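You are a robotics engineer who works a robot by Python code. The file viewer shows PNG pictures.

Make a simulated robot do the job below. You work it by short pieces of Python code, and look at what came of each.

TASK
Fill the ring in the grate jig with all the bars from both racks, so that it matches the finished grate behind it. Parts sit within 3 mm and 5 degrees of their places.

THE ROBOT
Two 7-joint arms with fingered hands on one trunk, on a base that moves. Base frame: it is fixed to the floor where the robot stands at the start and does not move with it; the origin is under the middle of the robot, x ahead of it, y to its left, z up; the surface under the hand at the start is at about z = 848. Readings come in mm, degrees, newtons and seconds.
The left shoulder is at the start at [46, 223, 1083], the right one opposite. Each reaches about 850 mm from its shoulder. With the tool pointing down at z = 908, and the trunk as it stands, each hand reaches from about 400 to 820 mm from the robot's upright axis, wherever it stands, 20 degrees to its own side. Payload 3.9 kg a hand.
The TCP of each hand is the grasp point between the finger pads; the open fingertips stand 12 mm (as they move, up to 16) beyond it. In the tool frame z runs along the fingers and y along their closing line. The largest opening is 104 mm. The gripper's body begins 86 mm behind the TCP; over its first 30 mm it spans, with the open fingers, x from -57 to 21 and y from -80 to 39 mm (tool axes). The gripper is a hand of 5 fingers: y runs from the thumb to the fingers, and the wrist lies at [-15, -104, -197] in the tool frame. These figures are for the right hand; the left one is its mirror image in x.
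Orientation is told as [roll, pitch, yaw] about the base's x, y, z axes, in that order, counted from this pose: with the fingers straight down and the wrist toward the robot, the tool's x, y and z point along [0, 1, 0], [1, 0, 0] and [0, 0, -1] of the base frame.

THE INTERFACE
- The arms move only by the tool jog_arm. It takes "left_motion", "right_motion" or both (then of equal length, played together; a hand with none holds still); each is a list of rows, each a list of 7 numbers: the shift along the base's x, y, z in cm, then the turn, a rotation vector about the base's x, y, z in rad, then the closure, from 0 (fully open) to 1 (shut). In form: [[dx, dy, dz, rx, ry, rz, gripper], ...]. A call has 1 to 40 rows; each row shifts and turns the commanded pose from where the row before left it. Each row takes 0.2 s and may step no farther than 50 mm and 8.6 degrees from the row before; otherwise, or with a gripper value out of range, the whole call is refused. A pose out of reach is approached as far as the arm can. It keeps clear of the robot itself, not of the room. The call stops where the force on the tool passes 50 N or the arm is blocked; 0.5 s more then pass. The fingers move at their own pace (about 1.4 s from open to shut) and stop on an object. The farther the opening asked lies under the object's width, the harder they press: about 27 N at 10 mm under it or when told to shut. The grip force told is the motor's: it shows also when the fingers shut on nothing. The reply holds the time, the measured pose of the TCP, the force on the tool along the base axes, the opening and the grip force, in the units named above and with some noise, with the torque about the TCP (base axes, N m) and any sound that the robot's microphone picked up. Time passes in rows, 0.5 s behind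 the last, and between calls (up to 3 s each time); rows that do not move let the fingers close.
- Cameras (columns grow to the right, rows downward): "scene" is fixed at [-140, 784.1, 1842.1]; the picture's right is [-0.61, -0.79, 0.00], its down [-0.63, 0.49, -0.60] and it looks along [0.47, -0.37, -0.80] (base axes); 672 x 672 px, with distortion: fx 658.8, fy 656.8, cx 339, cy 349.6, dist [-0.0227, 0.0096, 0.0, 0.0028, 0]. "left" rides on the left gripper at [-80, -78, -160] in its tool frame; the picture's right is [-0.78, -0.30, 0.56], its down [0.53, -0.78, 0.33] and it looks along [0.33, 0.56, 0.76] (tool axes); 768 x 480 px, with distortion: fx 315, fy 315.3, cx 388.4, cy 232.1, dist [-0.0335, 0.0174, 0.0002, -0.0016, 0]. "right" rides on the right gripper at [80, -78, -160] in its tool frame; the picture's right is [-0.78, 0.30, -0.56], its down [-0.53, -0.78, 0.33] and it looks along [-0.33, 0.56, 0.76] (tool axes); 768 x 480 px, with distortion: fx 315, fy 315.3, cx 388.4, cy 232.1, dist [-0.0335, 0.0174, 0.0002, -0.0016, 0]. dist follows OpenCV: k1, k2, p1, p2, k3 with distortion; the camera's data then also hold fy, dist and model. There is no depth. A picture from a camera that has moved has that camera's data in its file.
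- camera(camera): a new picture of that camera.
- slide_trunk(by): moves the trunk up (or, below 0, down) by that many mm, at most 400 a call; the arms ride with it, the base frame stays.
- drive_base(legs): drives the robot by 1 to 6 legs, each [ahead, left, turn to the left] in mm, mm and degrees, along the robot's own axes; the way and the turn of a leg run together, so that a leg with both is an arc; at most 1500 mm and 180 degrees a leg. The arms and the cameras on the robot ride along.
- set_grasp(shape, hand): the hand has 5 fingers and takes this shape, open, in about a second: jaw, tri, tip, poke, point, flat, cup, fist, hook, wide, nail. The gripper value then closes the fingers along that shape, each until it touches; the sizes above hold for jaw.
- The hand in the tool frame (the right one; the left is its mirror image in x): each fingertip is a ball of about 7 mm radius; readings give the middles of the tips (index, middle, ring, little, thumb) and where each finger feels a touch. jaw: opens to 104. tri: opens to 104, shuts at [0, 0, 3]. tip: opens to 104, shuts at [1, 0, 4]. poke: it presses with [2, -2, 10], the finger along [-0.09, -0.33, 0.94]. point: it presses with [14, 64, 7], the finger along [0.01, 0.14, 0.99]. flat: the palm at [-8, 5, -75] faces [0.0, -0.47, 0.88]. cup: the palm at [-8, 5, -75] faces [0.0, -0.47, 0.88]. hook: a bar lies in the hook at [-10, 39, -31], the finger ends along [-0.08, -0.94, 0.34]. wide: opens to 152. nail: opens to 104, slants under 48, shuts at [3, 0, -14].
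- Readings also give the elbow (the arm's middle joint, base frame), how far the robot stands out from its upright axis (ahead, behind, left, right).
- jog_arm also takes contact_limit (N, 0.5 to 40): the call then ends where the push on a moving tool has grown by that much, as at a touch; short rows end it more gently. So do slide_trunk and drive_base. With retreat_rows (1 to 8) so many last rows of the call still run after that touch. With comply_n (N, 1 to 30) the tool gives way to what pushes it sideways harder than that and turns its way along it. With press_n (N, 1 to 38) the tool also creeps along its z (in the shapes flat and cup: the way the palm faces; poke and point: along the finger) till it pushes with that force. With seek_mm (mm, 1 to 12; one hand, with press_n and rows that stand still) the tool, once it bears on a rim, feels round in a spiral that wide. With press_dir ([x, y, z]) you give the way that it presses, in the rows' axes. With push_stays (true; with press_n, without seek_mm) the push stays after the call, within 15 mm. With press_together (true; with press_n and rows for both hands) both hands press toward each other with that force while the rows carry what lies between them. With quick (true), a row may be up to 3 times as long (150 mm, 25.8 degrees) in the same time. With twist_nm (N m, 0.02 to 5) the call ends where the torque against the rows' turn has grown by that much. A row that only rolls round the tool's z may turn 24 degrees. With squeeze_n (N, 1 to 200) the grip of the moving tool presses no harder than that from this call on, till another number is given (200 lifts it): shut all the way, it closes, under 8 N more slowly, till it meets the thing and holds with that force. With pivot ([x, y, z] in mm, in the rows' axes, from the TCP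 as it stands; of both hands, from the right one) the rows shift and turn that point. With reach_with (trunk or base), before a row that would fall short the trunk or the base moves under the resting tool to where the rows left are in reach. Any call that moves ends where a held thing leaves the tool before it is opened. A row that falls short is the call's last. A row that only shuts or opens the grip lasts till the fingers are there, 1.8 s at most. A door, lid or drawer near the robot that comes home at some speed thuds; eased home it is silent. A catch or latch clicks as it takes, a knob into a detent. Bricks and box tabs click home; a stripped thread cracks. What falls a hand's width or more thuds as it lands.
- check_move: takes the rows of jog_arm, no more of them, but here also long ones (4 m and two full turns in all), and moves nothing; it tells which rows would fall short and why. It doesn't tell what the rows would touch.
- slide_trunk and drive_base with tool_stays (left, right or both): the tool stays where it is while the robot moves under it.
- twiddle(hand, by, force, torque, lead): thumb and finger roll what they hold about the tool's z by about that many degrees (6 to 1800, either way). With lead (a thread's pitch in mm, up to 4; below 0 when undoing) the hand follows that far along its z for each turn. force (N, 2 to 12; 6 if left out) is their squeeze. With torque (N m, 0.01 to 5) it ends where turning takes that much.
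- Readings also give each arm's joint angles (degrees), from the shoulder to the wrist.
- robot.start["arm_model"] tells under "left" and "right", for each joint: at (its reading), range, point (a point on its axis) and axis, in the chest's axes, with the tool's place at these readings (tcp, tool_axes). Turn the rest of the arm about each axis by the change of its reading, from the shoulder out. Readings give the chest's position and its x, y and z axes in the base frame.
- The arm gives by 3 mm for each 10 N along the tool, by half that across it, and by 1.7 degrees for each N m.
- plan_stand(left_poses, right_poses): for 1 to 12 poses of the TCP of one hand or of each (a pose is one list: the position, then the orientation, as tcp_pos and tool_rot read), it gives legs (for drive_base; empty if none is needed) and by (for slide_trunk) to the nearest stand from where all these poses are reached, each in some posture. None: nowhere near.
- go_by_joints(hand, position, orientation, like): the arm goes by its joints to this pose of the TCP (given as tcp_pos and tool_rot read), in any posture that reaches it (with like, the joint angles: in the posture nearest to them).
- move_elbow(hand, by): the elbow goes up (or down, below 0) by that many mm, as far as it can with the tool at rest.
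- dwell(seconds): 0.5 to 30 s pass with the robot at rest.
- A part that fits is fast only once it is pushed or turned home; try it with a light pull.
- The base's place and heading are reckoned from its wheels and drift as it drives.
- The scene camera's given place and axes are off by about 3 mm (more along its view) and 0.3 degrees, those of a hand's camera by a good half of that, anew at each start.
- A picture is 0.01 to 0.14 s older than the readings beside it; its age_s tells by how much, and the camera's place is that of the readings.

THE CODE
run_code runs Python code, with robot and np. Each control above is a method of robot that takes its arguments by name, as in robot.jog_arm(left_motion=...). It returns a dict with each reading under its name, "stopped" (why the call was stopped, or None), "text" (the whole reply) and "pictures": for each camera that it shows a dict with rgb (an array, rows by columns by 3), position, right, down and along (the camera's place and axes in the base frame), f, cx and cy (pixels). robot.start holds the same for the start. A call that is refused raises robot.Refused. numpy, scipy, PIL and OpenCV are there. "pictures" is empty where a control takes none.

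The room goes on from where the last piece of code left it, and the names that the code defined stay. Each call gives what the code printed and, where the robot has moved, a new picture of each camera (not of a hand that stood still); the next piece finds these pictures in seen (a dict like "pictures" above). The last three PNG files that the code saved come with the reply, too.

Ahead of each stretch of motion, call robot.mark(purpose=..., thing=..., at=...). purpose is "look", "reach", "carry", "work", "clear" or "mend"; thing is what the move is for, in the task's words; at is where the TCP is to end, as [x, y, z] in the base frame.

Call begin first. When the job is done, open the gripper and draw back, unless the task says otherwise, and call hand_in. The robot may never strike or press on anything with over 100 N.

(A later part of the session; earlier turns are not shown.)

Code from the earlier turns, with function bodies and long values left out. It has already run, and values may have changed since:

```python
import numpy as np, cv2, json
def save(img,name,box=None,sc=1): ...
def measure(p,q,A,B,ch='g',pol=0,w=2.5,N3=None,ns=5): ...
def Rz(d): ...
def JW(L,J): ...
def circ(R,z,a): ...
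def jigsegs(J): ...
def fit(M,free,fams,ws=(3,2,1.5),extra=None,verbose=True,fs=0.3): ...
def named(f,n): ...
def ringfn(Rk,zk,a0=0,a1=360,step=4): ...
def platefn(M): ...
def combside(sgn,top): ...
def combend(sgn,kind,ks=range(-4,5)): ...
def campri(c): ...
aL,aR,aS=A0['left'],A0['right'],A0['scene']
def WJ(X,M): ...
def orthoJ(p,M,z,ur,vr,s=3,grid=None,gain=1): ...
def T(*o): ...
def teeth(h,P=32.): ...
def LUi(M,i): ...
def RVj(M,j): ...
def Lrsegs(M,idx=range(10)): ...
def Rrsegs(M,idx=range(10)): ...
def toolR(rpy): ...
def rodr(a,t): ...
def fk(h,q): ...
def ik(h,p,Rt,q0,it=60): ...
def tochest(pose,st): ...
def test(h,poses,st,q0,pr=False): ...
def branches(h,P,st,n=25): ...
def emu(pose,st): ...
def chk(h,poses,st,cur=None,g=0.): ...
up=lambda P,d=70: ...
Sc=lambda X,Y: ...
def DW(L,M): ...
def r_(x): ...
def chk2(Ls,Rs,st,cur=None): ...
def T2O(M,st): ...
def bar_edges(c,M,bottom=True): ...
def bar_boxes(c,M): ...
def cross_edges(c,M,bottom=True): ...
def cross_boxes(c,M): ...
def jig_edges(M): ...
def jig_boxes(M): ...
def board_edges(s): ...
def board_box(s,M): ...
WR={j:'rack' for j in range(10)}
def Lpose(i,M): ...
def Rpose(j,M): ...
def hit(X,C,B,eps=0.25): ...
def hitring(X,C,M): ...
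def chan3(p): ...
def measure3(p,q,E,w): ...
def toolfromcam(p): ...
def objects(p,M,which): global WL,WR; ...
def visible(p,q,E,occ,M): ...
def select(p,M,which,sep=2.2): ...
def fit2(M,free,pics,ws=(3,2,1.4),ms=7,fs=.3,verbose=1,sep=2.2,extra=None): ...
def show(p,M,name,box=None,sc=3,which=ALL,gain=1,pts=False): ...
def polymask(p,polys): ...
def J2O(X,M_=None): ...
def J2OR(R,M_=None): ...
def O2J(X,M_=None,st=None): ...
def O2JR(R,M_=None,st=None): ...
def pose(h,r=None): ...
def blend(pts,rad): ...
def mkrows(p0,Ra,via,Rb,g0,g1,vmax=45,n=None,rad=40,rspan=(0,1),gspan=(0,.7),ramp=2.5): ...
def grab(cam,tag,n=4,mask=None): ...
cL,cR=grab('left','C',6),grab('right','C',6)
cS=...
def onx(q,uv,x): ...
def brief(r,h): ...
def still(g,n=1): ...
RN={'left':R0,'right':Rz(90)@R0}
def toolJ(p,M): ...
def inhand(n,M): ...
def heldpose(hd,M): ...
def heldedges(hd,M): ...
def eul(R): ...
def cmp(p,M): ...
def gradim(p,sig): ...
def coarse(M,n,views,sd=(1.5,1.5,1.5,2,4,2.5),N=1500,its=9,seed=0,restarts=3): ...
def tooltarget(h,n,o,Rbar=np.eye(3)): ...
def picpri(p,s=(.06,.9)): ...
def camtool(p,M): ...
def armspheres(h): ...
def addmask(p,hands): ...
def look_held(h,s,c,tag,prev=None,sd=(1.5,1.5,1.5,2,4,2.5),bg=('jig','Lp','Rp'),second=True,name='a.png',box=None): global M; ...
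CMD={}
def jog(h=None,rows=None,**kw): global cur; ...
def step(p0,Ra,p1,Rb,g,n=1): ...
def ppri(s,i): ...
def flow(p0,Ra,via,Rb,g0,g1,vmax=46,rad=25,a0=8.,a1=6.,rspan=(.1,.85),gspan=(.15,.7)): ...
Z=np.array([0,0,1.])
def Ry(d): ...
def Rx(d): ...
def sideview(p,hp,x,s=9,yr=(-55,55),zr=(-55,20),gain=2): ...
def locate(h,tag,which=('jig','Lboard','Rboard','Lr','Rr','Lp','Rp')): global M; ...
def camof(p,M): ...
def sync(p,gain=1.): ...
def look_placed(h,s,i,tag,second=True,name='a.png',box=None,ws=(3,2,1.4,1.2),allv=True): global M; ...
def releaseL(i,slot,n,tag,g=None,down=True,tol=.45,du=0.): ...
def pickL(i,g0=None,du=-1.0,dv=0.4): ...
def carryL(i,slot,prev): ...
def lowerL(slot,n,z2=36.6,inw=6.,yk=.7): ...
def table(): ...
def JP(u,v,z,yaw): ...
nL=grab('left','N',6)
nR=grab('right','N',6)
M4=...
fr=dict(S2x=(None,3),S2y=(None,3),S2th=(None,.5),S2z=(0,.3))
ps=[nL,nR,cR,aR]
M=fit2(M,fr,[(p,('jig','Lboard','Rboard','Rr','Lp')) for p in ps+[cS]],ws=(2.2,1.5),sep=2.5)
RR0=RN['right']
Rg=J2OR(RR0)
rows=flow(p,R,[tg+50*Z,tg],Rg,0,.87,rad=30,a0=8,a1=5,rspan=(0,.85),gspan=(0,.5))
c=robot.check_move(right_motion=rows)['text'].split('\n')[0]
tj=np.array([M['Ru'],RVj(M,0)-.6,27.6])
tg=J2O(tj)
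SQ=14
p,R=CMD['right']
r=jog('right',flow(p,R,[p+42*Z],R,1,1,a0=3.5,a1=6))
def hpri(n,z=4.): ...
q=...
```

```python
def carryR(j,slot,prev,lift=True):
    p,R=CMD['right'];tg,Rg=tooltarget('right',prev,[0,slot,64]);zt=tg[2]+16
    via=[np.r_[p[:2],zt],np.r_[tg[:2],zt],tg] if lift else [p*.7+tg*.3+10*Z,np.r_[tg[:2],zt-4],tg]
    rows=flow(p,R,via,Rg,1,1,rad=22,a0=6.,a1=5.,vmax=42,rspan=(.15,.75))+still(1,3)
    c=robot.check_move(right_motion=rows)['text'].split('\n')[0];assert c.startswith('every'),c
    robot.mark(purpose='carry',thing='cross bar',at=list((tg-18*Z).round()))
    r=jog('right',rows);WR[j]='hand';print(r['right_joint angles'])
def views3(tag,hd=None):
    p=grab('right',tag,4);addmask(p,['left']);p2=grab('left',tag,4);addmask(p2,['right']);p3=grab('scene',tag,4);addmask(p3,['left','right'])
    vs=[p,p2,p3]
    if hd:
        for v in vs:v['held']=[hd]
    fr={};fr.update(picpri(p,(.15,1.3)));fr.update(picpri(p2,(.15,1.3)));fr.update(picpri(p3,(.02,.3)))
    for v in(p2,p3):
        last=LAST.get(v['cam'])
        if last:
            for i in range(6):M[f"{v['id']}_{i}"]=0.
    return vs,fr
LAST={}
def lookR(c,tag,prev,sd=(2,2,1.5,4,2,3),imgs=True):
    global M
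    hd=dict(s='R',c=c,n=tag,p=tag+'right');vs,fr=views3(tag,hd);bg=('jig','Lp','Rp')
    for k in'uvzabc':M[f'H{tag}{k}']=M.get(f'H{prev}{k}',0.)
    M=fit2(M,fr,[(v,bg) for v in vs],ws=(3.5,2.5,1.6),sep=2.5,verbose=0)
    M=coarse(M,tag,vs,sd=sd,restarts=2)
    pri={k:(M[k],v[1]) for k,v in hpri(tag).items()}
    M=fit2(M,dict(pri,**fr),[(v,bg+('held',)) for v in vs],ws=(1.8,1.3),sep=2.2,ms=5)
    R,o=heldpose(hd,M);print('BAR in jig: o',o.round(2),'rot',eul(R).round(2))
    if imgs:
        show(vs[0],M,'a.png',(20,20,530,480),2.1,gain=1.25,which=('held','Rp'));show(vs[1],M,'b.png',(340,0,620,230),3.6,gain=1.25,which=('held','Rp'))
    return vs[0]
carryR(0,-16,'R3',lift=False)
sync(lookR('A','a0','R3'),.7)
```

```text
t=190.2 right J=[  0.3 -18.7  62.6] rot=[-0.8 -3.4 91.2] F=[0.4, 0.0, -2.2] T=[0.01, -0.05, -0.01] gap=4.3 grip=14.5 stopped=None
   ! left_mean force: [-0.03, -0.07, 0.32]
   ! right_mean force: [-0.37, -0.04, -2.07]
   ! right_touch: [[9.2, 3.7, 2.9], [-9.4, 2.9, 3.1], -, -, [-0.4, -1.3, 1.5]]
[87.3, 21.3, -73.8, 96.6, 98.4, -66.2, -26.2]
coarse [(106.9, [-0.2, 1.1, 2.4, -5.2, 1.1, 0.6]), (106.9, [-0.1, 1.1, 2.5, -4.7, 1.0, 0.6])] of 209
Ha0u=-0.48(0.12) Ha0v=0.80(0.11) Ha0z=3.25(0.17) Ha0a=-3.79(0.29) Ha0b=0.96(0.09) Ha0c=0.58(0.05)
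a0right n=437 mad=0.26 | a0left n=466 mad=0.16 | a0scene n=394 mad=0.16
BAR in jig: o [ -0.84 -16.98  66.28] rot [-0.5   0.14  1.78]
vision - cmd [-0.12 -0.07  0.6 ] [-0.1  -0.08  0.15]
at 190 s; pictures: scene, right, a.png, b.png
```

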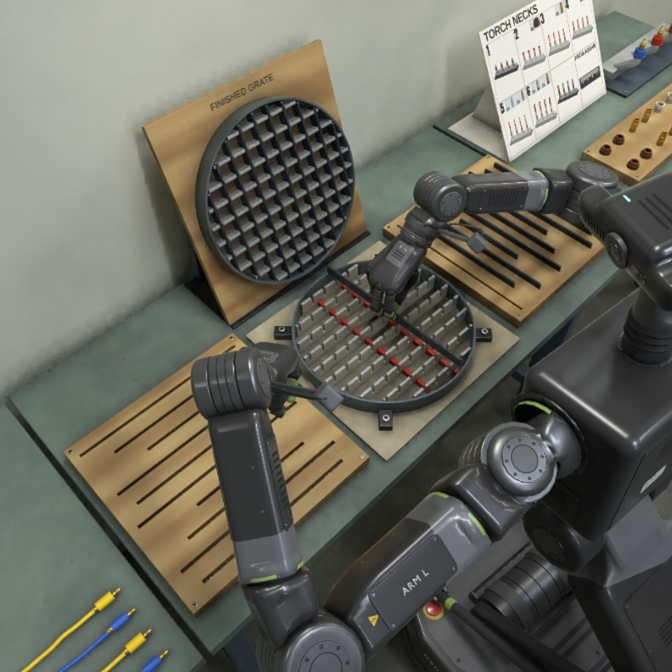

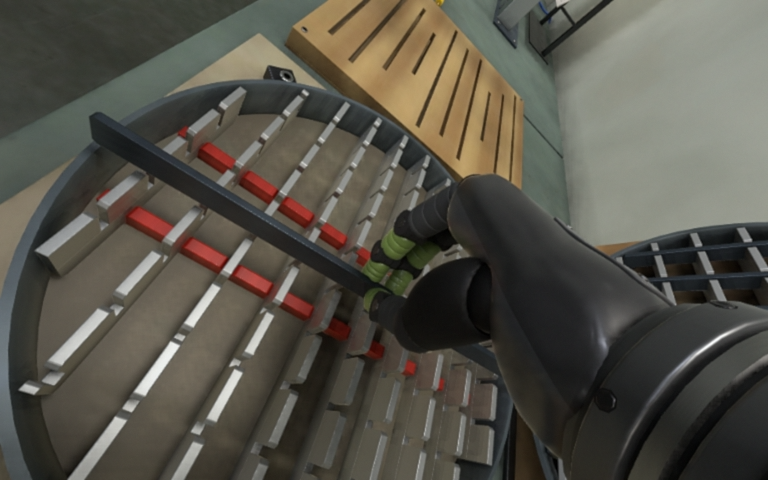

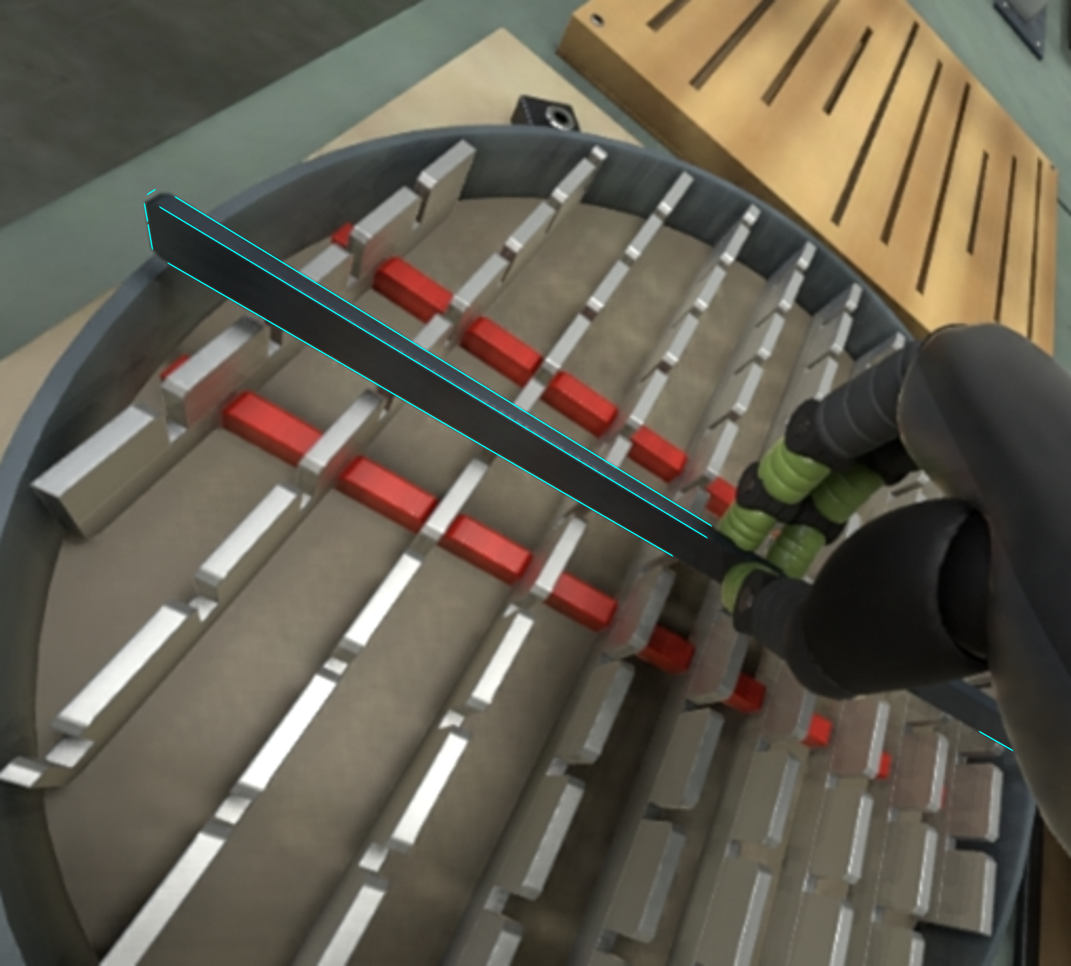

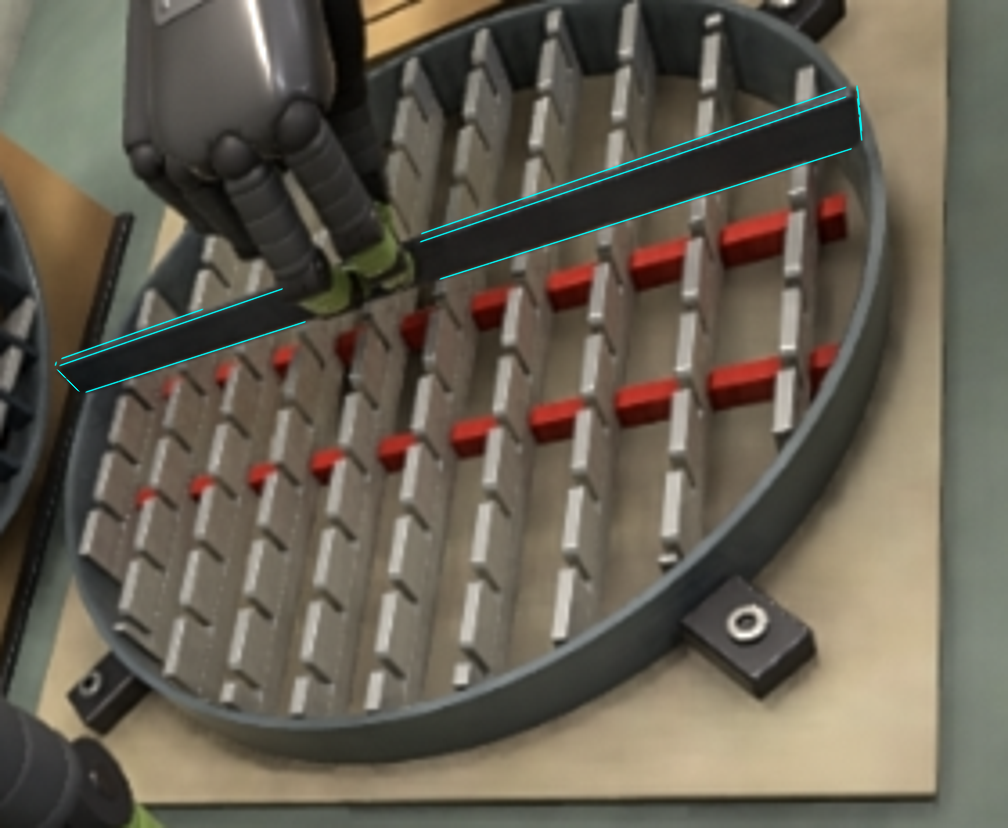

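```python
import inspect
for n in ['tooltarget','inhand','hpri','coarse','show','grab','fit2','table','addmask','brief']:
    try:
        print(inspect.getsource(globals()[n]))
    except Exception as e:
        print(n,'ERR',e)
print(RR0, eul(RR0))
q=lookR('A','a1','a0')
```

```text
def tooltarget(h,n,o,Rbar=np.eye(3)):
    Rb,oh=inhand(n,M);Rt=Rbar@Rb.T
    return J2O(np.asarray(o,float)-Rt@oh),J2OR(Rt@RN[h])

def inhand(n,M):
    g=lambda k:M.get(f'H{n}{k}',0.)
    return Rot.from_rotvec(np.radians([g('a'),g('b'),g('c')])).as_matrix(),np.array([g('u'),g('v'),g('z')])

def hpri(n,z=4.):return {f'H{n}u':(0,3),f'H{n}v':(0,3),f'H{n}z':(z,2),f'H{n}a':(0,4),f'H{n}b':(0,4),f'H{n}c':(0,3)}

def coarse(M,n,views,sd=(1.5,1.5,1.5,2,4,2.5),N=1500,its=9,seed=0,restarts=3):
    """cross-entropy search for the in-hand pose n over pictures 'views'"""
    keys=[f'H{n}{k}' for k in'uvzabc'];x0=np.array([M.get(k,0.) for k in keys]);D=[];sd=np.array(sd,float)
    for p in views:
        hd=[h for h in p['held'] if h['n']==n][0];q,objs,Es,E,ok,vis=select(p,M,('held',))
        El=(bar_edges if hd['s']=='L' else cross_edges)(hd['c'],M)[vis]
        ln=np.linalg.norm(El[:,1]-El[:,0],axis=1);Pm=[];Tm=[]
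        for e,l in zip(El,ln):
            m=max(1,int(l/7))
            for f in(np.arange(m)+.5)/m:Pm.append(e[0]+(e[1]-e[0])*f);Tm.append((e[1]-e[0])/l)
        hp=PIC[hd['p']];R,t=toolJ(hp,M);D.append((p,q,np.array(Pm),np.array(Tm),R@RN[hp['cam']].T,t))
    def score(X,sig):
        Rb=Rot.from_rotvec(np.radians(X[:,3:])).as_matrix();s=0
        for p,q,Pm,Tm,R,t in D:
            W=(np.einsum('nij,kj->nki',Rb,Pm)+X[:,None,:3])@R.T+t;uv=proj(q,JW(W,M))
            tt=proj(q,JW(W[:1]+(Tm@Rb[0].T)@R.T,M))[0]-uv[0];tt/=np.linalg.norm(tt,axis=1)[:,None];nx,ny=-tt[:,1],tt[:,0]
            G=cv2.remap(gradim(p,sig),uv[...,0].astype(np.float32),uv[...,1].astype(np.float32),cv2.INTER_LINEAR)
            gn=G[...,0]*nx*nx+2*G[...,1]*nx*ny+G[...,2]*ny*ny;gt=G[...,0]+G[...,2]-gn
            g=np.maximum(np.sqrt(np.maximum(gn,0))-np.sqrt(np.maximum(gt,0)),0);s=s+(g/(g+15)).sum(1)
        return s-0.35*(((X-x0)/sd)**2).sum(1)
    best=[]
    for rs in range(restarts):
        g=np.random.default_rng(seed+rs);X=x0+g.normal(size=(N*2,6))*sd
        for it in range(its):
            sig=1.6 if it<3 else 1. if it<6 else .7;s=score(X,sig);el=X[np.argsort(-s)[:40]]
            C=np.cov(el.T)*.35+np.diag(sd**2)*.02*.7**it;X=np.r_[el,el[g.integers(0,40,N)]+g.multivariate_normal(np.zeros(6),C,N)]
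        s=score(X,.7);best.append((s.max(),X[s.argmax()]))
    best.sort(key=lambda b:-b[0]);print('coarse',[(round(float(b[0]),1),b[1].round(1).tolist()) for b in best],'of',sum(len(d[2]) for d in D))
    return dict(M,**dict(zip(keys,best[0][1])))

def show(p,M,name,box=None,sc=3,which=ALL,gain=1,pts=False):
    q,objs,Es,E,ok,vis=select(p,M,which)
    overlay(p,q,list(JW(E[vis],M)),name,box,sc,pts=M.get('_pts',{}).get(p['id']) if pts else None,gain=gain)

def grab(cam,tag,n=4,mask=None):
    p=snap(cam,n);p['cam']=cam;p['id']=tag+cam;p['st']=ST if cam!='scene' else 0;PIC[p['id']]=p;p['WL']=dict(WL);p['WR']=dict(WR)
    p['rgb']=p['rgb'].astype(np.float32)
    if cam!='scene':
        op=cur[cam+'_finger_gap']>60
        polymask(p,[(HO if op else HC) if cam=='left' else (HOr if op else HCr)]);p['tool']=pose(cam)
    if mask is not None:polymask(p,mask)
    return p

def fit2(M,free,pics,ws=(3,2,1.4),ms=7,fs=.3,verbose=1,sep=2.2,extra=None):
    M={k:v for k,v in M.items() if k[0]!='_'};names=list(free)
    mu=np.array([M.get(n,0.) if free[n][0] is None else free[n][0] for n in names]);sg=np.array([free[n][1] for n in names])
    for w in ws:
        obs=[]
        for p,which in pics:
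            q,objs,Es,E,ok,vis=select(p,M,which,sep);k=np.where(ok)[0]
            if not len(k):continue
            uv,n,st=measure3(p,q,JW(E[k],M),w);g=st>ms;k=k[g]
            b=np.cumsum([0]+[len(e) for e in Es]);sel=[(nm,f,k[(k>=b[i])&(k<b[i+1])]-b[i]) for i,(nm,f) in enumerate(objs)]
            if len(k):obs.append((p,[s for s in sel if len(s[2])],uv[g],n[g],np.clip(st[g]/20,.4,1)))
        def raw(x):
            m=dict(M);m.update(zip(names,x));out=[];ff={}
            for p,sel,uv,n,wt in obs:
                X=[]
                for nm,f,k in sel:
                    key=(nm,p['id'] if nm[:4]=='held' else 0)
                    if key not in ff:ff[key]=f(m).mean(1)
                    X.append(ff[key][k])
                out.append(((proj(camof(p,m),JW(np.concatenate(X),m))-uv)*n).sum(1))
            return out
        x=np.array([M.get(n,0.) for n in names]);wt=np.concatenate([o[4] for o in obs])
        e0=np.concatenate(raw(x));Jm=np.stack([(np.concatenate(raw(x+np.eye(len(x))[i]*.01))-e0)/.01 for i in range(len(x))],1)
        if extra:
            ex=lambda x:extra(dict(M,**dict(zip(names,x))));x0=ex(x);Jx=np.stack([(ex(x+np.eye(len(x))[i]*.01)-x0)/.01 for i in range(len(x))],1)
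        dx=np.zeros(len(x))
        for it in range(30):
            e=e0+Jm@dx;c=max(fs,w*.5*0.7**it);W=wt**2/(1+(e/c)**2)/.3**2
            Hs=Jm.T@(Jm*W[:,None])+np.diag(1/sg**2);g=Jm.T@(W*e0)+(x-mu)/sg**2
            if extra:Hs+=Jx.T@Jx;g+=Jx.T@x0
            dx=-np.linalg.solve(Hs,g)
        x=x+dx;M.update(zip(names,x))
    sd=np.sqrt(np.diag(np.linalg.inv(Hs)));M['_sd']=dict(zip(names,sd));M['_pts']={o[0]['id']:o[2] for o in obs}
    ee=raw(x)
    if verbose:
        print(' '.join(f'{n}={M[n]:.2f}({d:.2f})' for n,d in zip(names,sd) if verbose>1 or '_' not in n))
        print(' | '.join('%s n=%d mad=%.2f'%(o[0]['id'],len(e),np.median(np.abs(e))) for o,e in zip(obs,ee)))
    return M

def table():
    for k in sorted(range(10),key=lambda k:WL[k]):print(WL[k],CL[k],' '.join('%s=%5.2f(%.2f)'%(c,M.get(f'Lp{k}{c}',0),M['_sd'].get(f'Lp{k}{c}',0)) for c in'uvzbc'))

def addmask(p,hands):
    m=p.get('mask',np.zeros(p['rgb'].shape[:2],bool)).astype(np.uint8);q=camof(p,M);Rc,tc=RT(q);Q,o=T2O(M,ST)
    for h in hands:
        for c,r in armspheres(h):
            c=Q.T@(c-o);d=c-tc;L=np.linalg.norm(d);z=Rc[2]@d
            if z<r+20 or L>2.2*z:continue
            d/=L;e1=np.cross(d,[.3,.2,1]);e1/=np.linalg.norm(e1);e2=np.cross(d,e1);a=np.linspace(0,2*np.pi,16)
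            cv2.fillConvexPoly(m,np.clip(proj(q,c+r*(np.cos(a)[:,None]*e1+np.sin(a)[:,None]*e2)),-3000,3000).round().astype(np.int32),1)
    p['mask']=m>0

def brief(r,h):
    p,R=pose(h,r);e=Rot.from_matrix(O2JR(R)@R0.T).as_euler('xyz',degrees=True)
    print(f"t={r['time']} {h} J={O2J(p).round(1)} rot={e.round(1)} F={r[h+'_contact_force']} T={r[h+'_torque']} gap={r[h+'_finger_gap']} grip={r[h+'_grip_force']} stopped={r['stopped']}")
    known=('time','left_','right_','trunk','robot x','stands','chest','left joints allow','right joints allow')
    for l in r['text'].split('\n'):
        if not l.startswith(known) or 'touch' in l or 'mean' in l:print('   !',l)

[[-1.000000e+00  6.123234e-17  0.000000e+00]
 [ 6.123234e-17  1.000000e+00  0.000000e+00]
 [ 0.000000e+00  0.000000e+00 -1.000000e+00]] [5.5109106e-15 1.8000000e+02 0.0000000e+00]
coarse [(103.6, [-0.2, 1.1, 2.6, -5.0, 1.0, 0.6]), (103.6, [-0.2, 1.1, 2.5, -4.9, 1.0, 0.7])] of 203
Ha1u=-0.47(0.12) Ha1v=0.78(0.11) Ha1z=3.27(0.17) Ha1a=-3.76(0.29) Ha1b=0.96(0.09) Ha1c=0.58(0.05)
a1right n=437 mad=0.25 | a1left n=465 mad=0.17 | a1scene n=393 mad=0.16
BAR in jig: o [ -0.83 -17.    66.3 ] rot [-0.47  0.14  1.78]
at 190 s; pictures: a.png, b.png
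```

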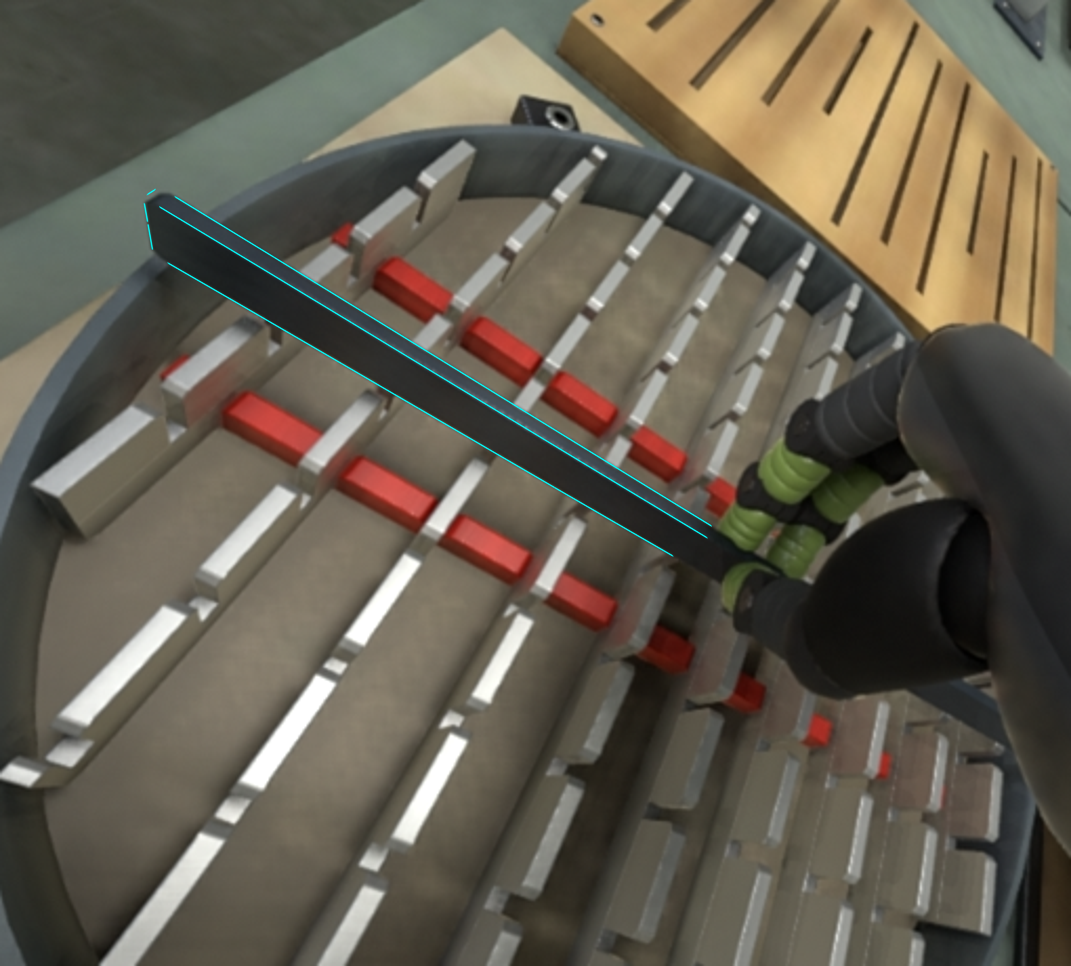

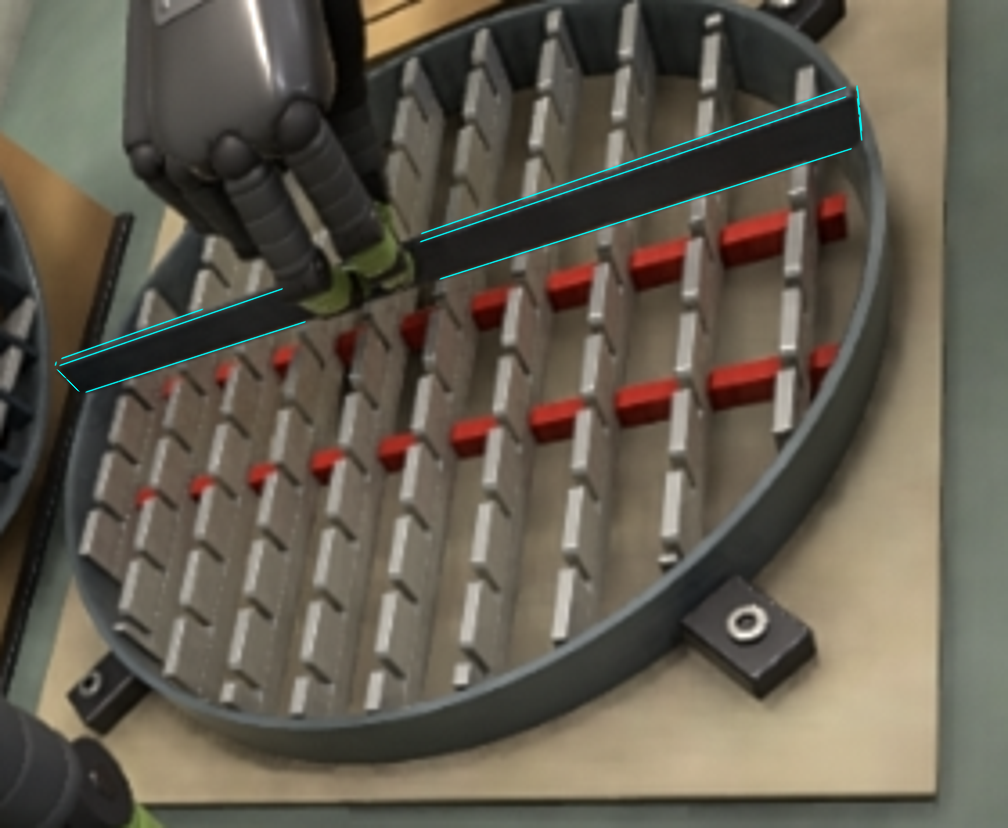

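```python
Rv,tv=toolJ(q,M);print('vision - cmd',(tv-O2J(CMD['right'][0])).round(2),eul(Rv@O2JR(CMD['right'][1]).T).round(2))
p,R=CMD['right'];tg,Rg=tooltarget('right','a1',[0,-16,57.8])
print(O2J(p),O2J(tg),eul(O2JR(Rg)@O2JR(R).T))
robot.mark(purpose='carry',thing='cross bar',at=list((tg-11*Z).round()))
r=jog('right',step(p,R,tg,Rg,1,4)+still(1,2))
q=lookR('A','a2','a1',sd=(1,1,1,2,1,1.5))
Rv,tv=toolJ(q,M);print('vision - cmd',(tv-O2J(CMD['right'][0])).round(2),eul(Rv@O2JR(CMD['right'][1]).T).round(2))
```

```text
vision - cmd [-0.04 -0.02  0.18] [-0.03 -0.03  0.04]
[ -0.26102438 -17.55994514  62.82058811] [  0.51920725 -16.57160122  54.49817711] [ 0.43897974 -0.17001563 -1.73839417]
t=191.5 right J=[  2.3 -16.5  53. ] rot=[-0.6 -3.9 89.6] F=[0.4, -0.3, -2.8] T=[0.03, -0.05, 0.04] gap=4.3 grip=13.6 stopped=None
   ! left_mean force: [0.36, 0.3, -0.54]
   ! right_mean force: [0.06, -0.47, -2.0]
   ! right_touch: [[8.8, 3.3, 2.6], [-9.0, 3.0, 3.0], -, -, [-0.3, -1.1, 1.7]]
coarse [(97.5, [-1.7, 0.8, 2.3, -4.4, 1.1, 0.3]), (97.5, [-1.7, 0.9, 2.2, -4.4, 1.1, 0.3])] of 199
Ha2u=-0.59(0.15) Ha2v=0.92(0.12) Ha2z=2.99(0.19) Ha2a=-3.69(0.28) Ha2b=0.95(0.10) Ha2c=0.50(0.06)
a2right n=406 mad=0.24 | a2left n=456 mad=0.17 | a2scene n=387 mad=0.17
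BAR in jig: o [ -0.38 -15.75  57.03] rot [0.1  0.36 0.15]
vision - cmd [-0.28  0.1  -0.51] [0.04 0.37 0.22]
at 192 s; pictures: scene, right, a.png, b.png
```

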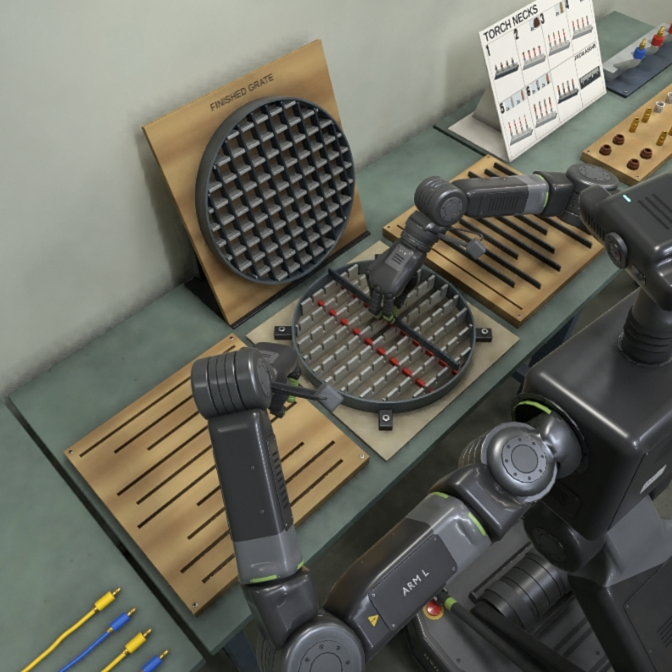

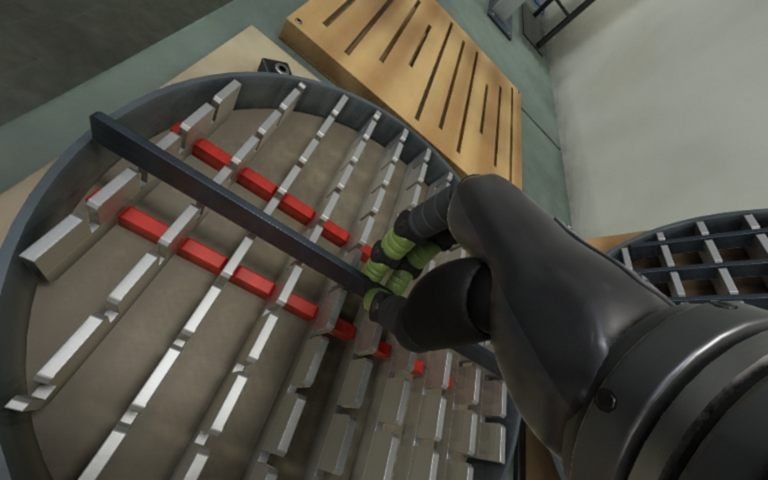

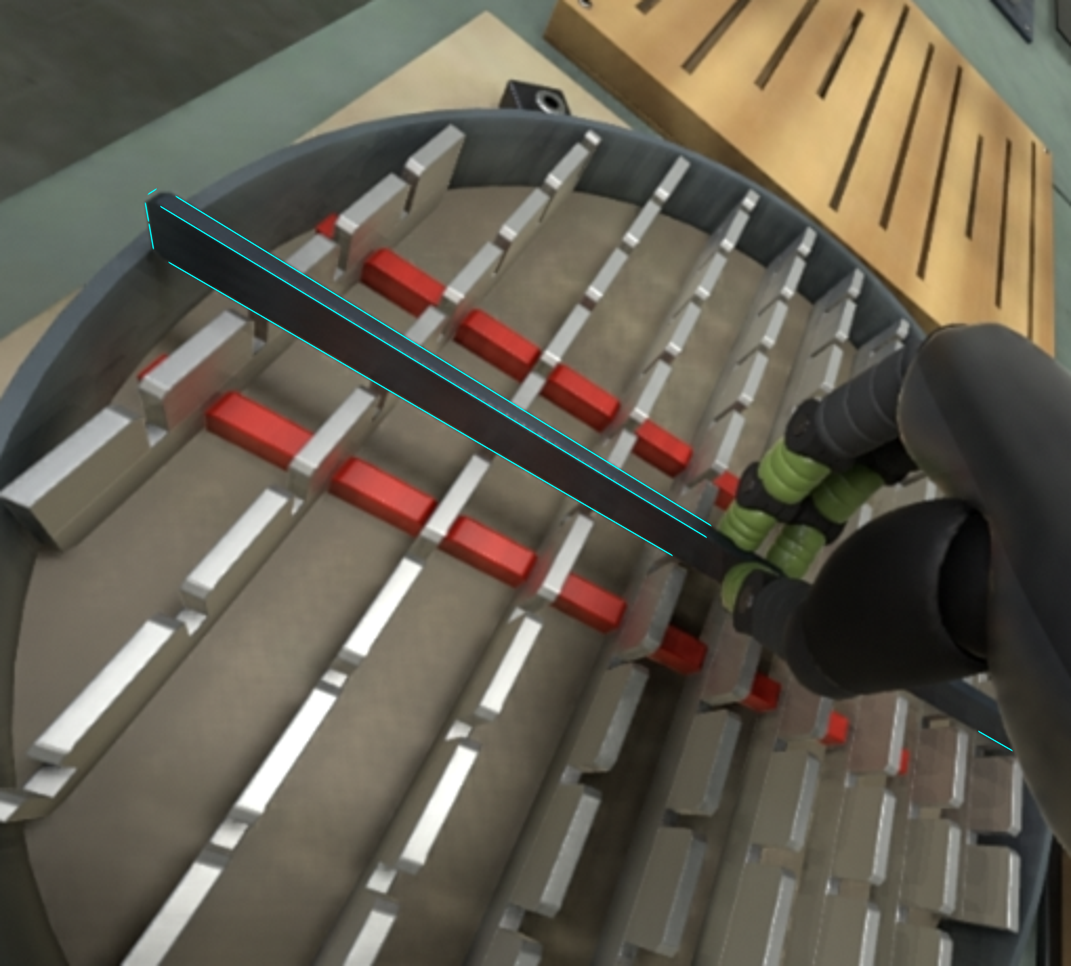

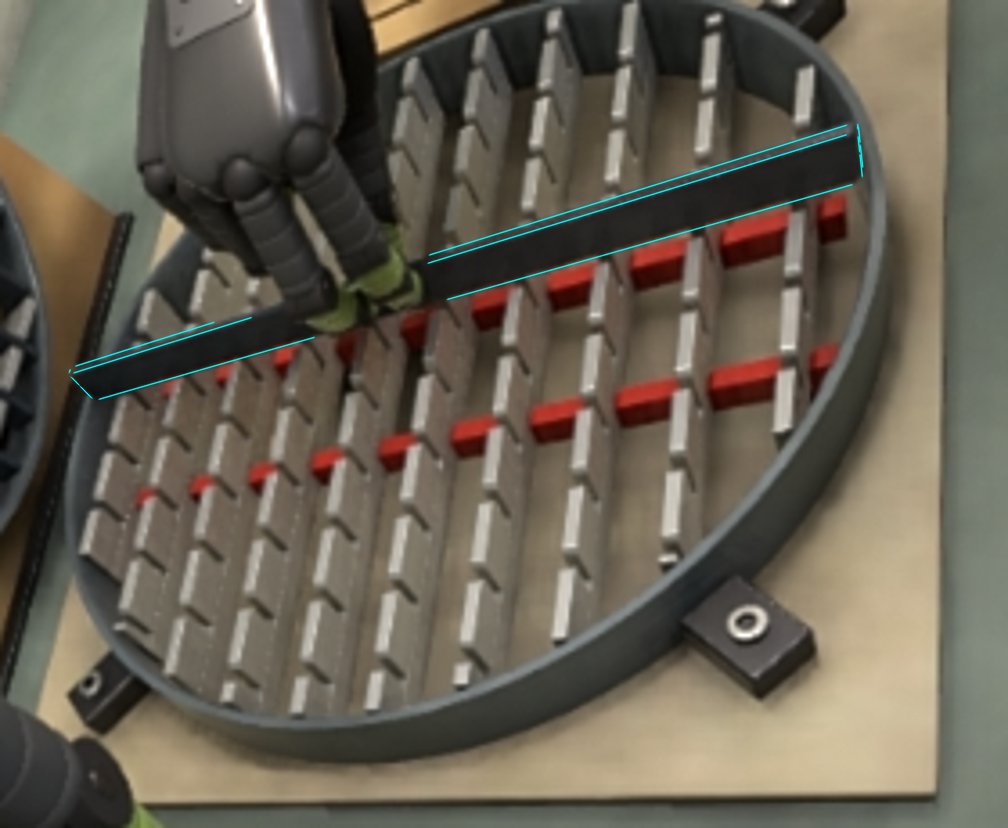

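```python
sync(q,.6)
p,R=CMD['right'];tg,Rg=tooltarget('right','a2',[0,-15.95,48.5]);print(O2J(p),O2J(tg))
robot.mark(purpose='carry',thing='cross bar',at=list(tg.round()))
r=jog('right',step(p,R,tg,Rg,1,4)+still(1,2),contact_limit=6)
q=lookR('A','a3','a2',sd=(1,1,1,2,1,1.5))
Rv,tv=toolJ(q,M);print('vision - cmd',(tv-O2J(CMD['right'][0])).round(2),eul(Rv@O2JR(CMD['right'][1]).T).round(2))
```

```text
vision - cmd [-0.28  0.1  -0.51] [0.04 0.37 0.22]
[  0.35098423 -16.50901045  54.19313128] [  0.63201873 -16.67689135  45.46939059]
t=193.1 right J=[ -0.  -17.1  44.6] rot=[-1.  -3.8 89.4] F=[-1.0, 0.8, -2.6] T=[-0.02, -0.04, 0.01] gap=3.9 grip=14.0 stopped=None
   ! left_mean force: [-0.28, 0.09, 0.22]
   ! right_mean force: [0.24, 0.41, -2.17]
   ! right_touch: [[6.7, 3.0, 2.7], [-8.6, 2.5, 3.5], -, -, [-0.7, -1.0, 1.9]]
coarse [(78.2, [-0.3, 1.3, 2.0, -3.3, 0.8, 0.7]), (78.2, [-0.3, 1.2, 2.0, -3.2, 0.8, 0.7])] of 157
Ha3u=-0.38(0.16) Ha3v=0.88(0.12) Ha3z=2.66(0.23) Ha3a=-3.53(0.41) Ha3b=0.44(0.11) Ha3c=0.53(0.06)
a3right n=397 mad=0.24 | a3left n=466 mad=0.16 | a3scene n=368 mad=0.15
BAR in jig: o [ -0.66 -15.8   48.2 ] rot [ 0.13 -0.54 -0.16]
vision - cmd [-0.88  0.16  0.02] [-0.03 -0.02 -0.17]
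at 193 s; pictures: scene, right, a.png, b.png
```

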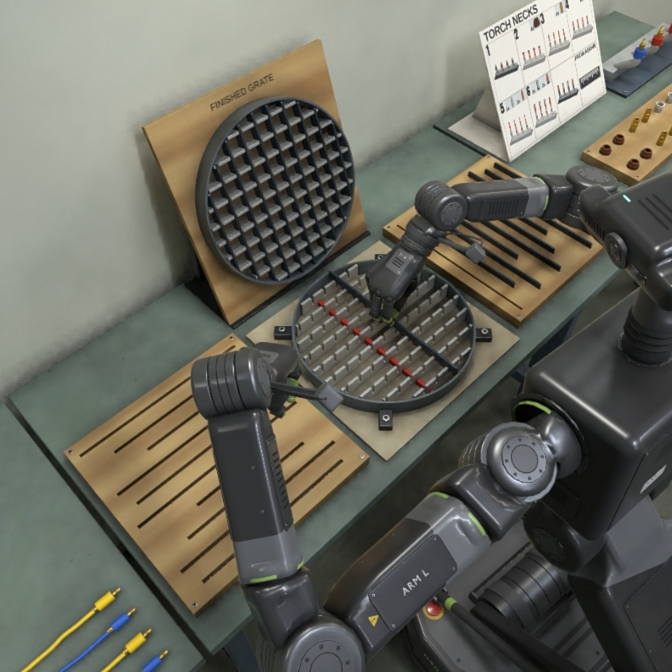

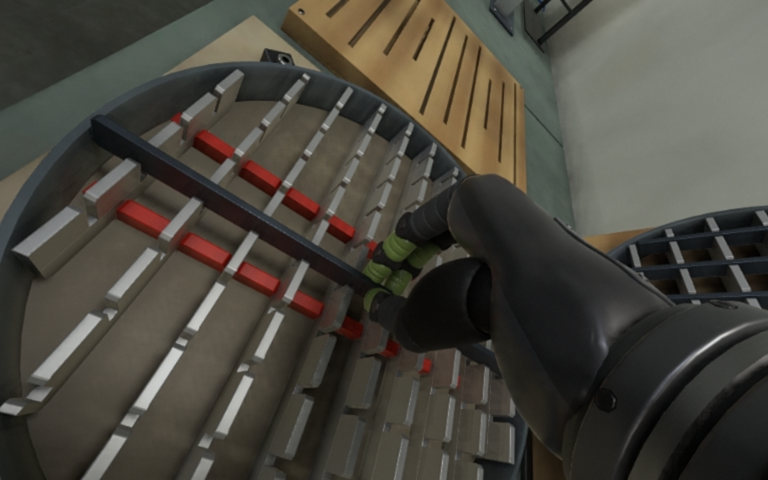

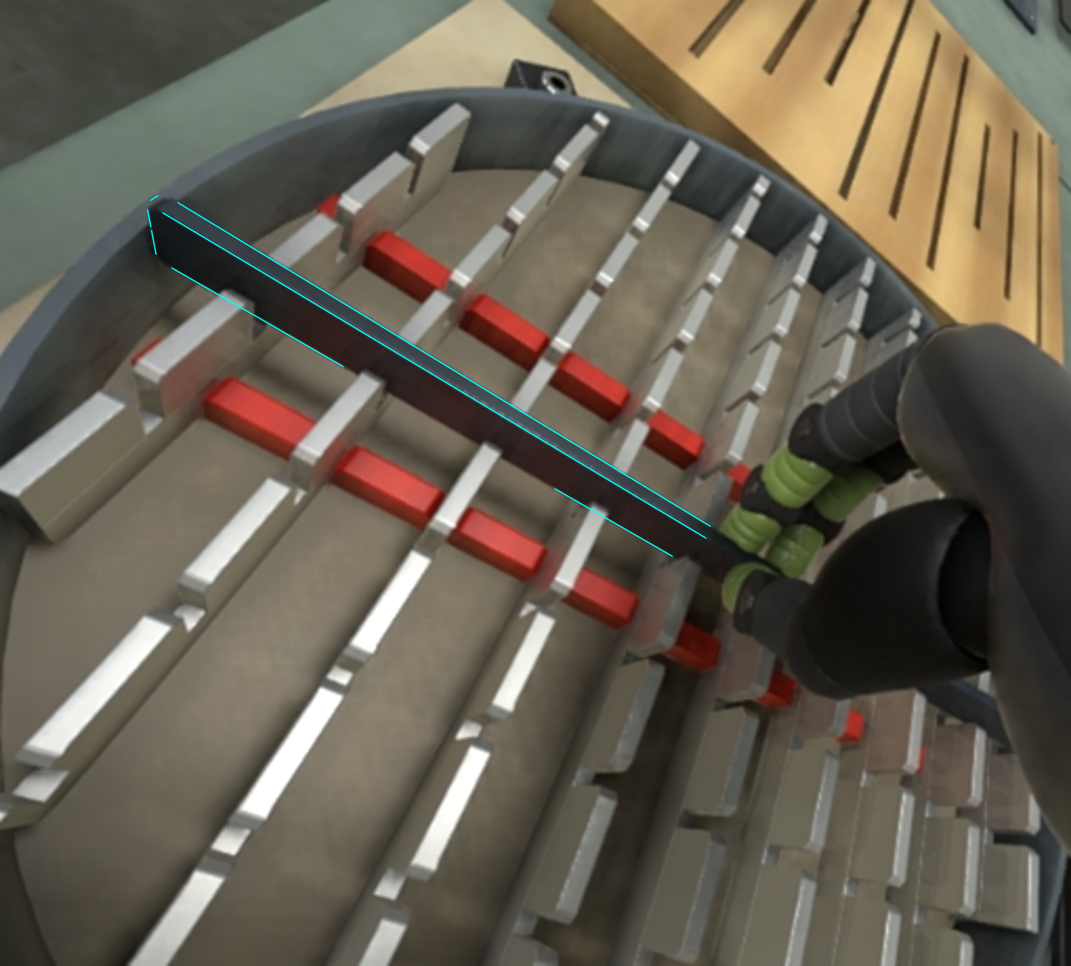

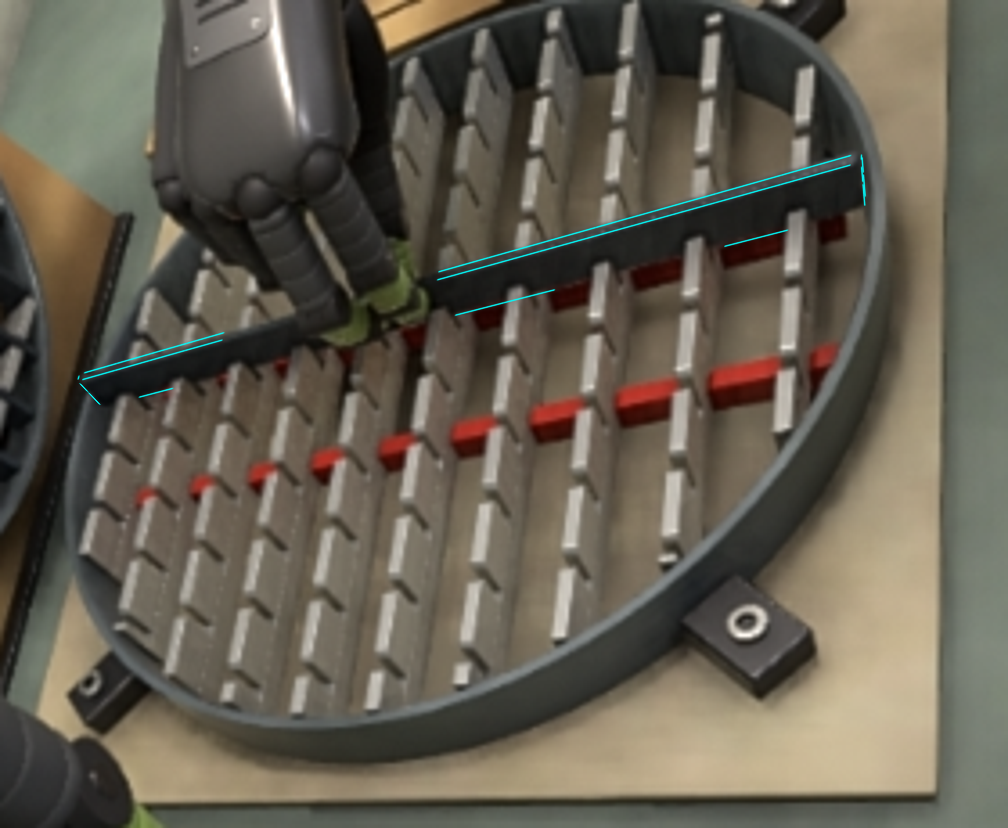

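```python
p,R=CMD['right'];tg=J2O(O2J(p)+[0.4,0,-1.2])
robot.mark(purpose='carry',thing='cross bar',at=list(tg.round()))
r=jog('right',step(p,R,tg,R,1,1)+still(.89,1)+still(.89,1));WR[0]=-16
def seatR(j,tag,imgs=True):
    global M
    vs,fr=views3(tag);old=tuple('Rp%d'%k for k in range(10) if k!=j)
    M=fit2(M,fr,[(v,('jig','Lp')+old) for v in vs],ws=(3.5,2.5,1.6),sep=2.5,verbose=0)
    M=fit2(M,dict(ppri('R',j),**fr),[(v,('jig','Lp','Rp')) for v in vs],ws=(3,2,1.4,1.2),sep=2.2,ms=5)
    if imgs:
        show(vs[0],M,'a.png',(20,20,530,480),2.1,gain=1.25,which=('Rp',));show(vs[1],M,'b.png',(340,0,620,230),3.6,gain=1.25,which=('Rp',))
    return vs[0]
q=seatR(0,'s0')
```

```text
t=194.7 right J=[  1.5 -16.1  43.2] rot=[-1.  -3.8 89.4] F=[0.9, 0.5, 0.4] T=[0.01, -0.03, -0.01] gap=10.9 grip=0.1 stopped=None
   ! left_mean force: [0.19, 0.01, 0.36]
   ! right_mean force: [0.19, 0.44, -0.08]
   ! right_touch: [[13.8, 14.7, 11.2], -, -, -, -]
Rp0u=0.16(0.22) Rp0v=0.31(0.25) Rp0z=-0.15(0.56) Rp0a=0.73(0.35) Rp0b=0.15(0.25) Rp0c=0.05(0.10)
s0right n=406 mad=0.25 | s0left n=448 mad=0.17 | s0scene n=373 mad=0.15
at 195 s; pictures: scene, right, a.png, b.png
```

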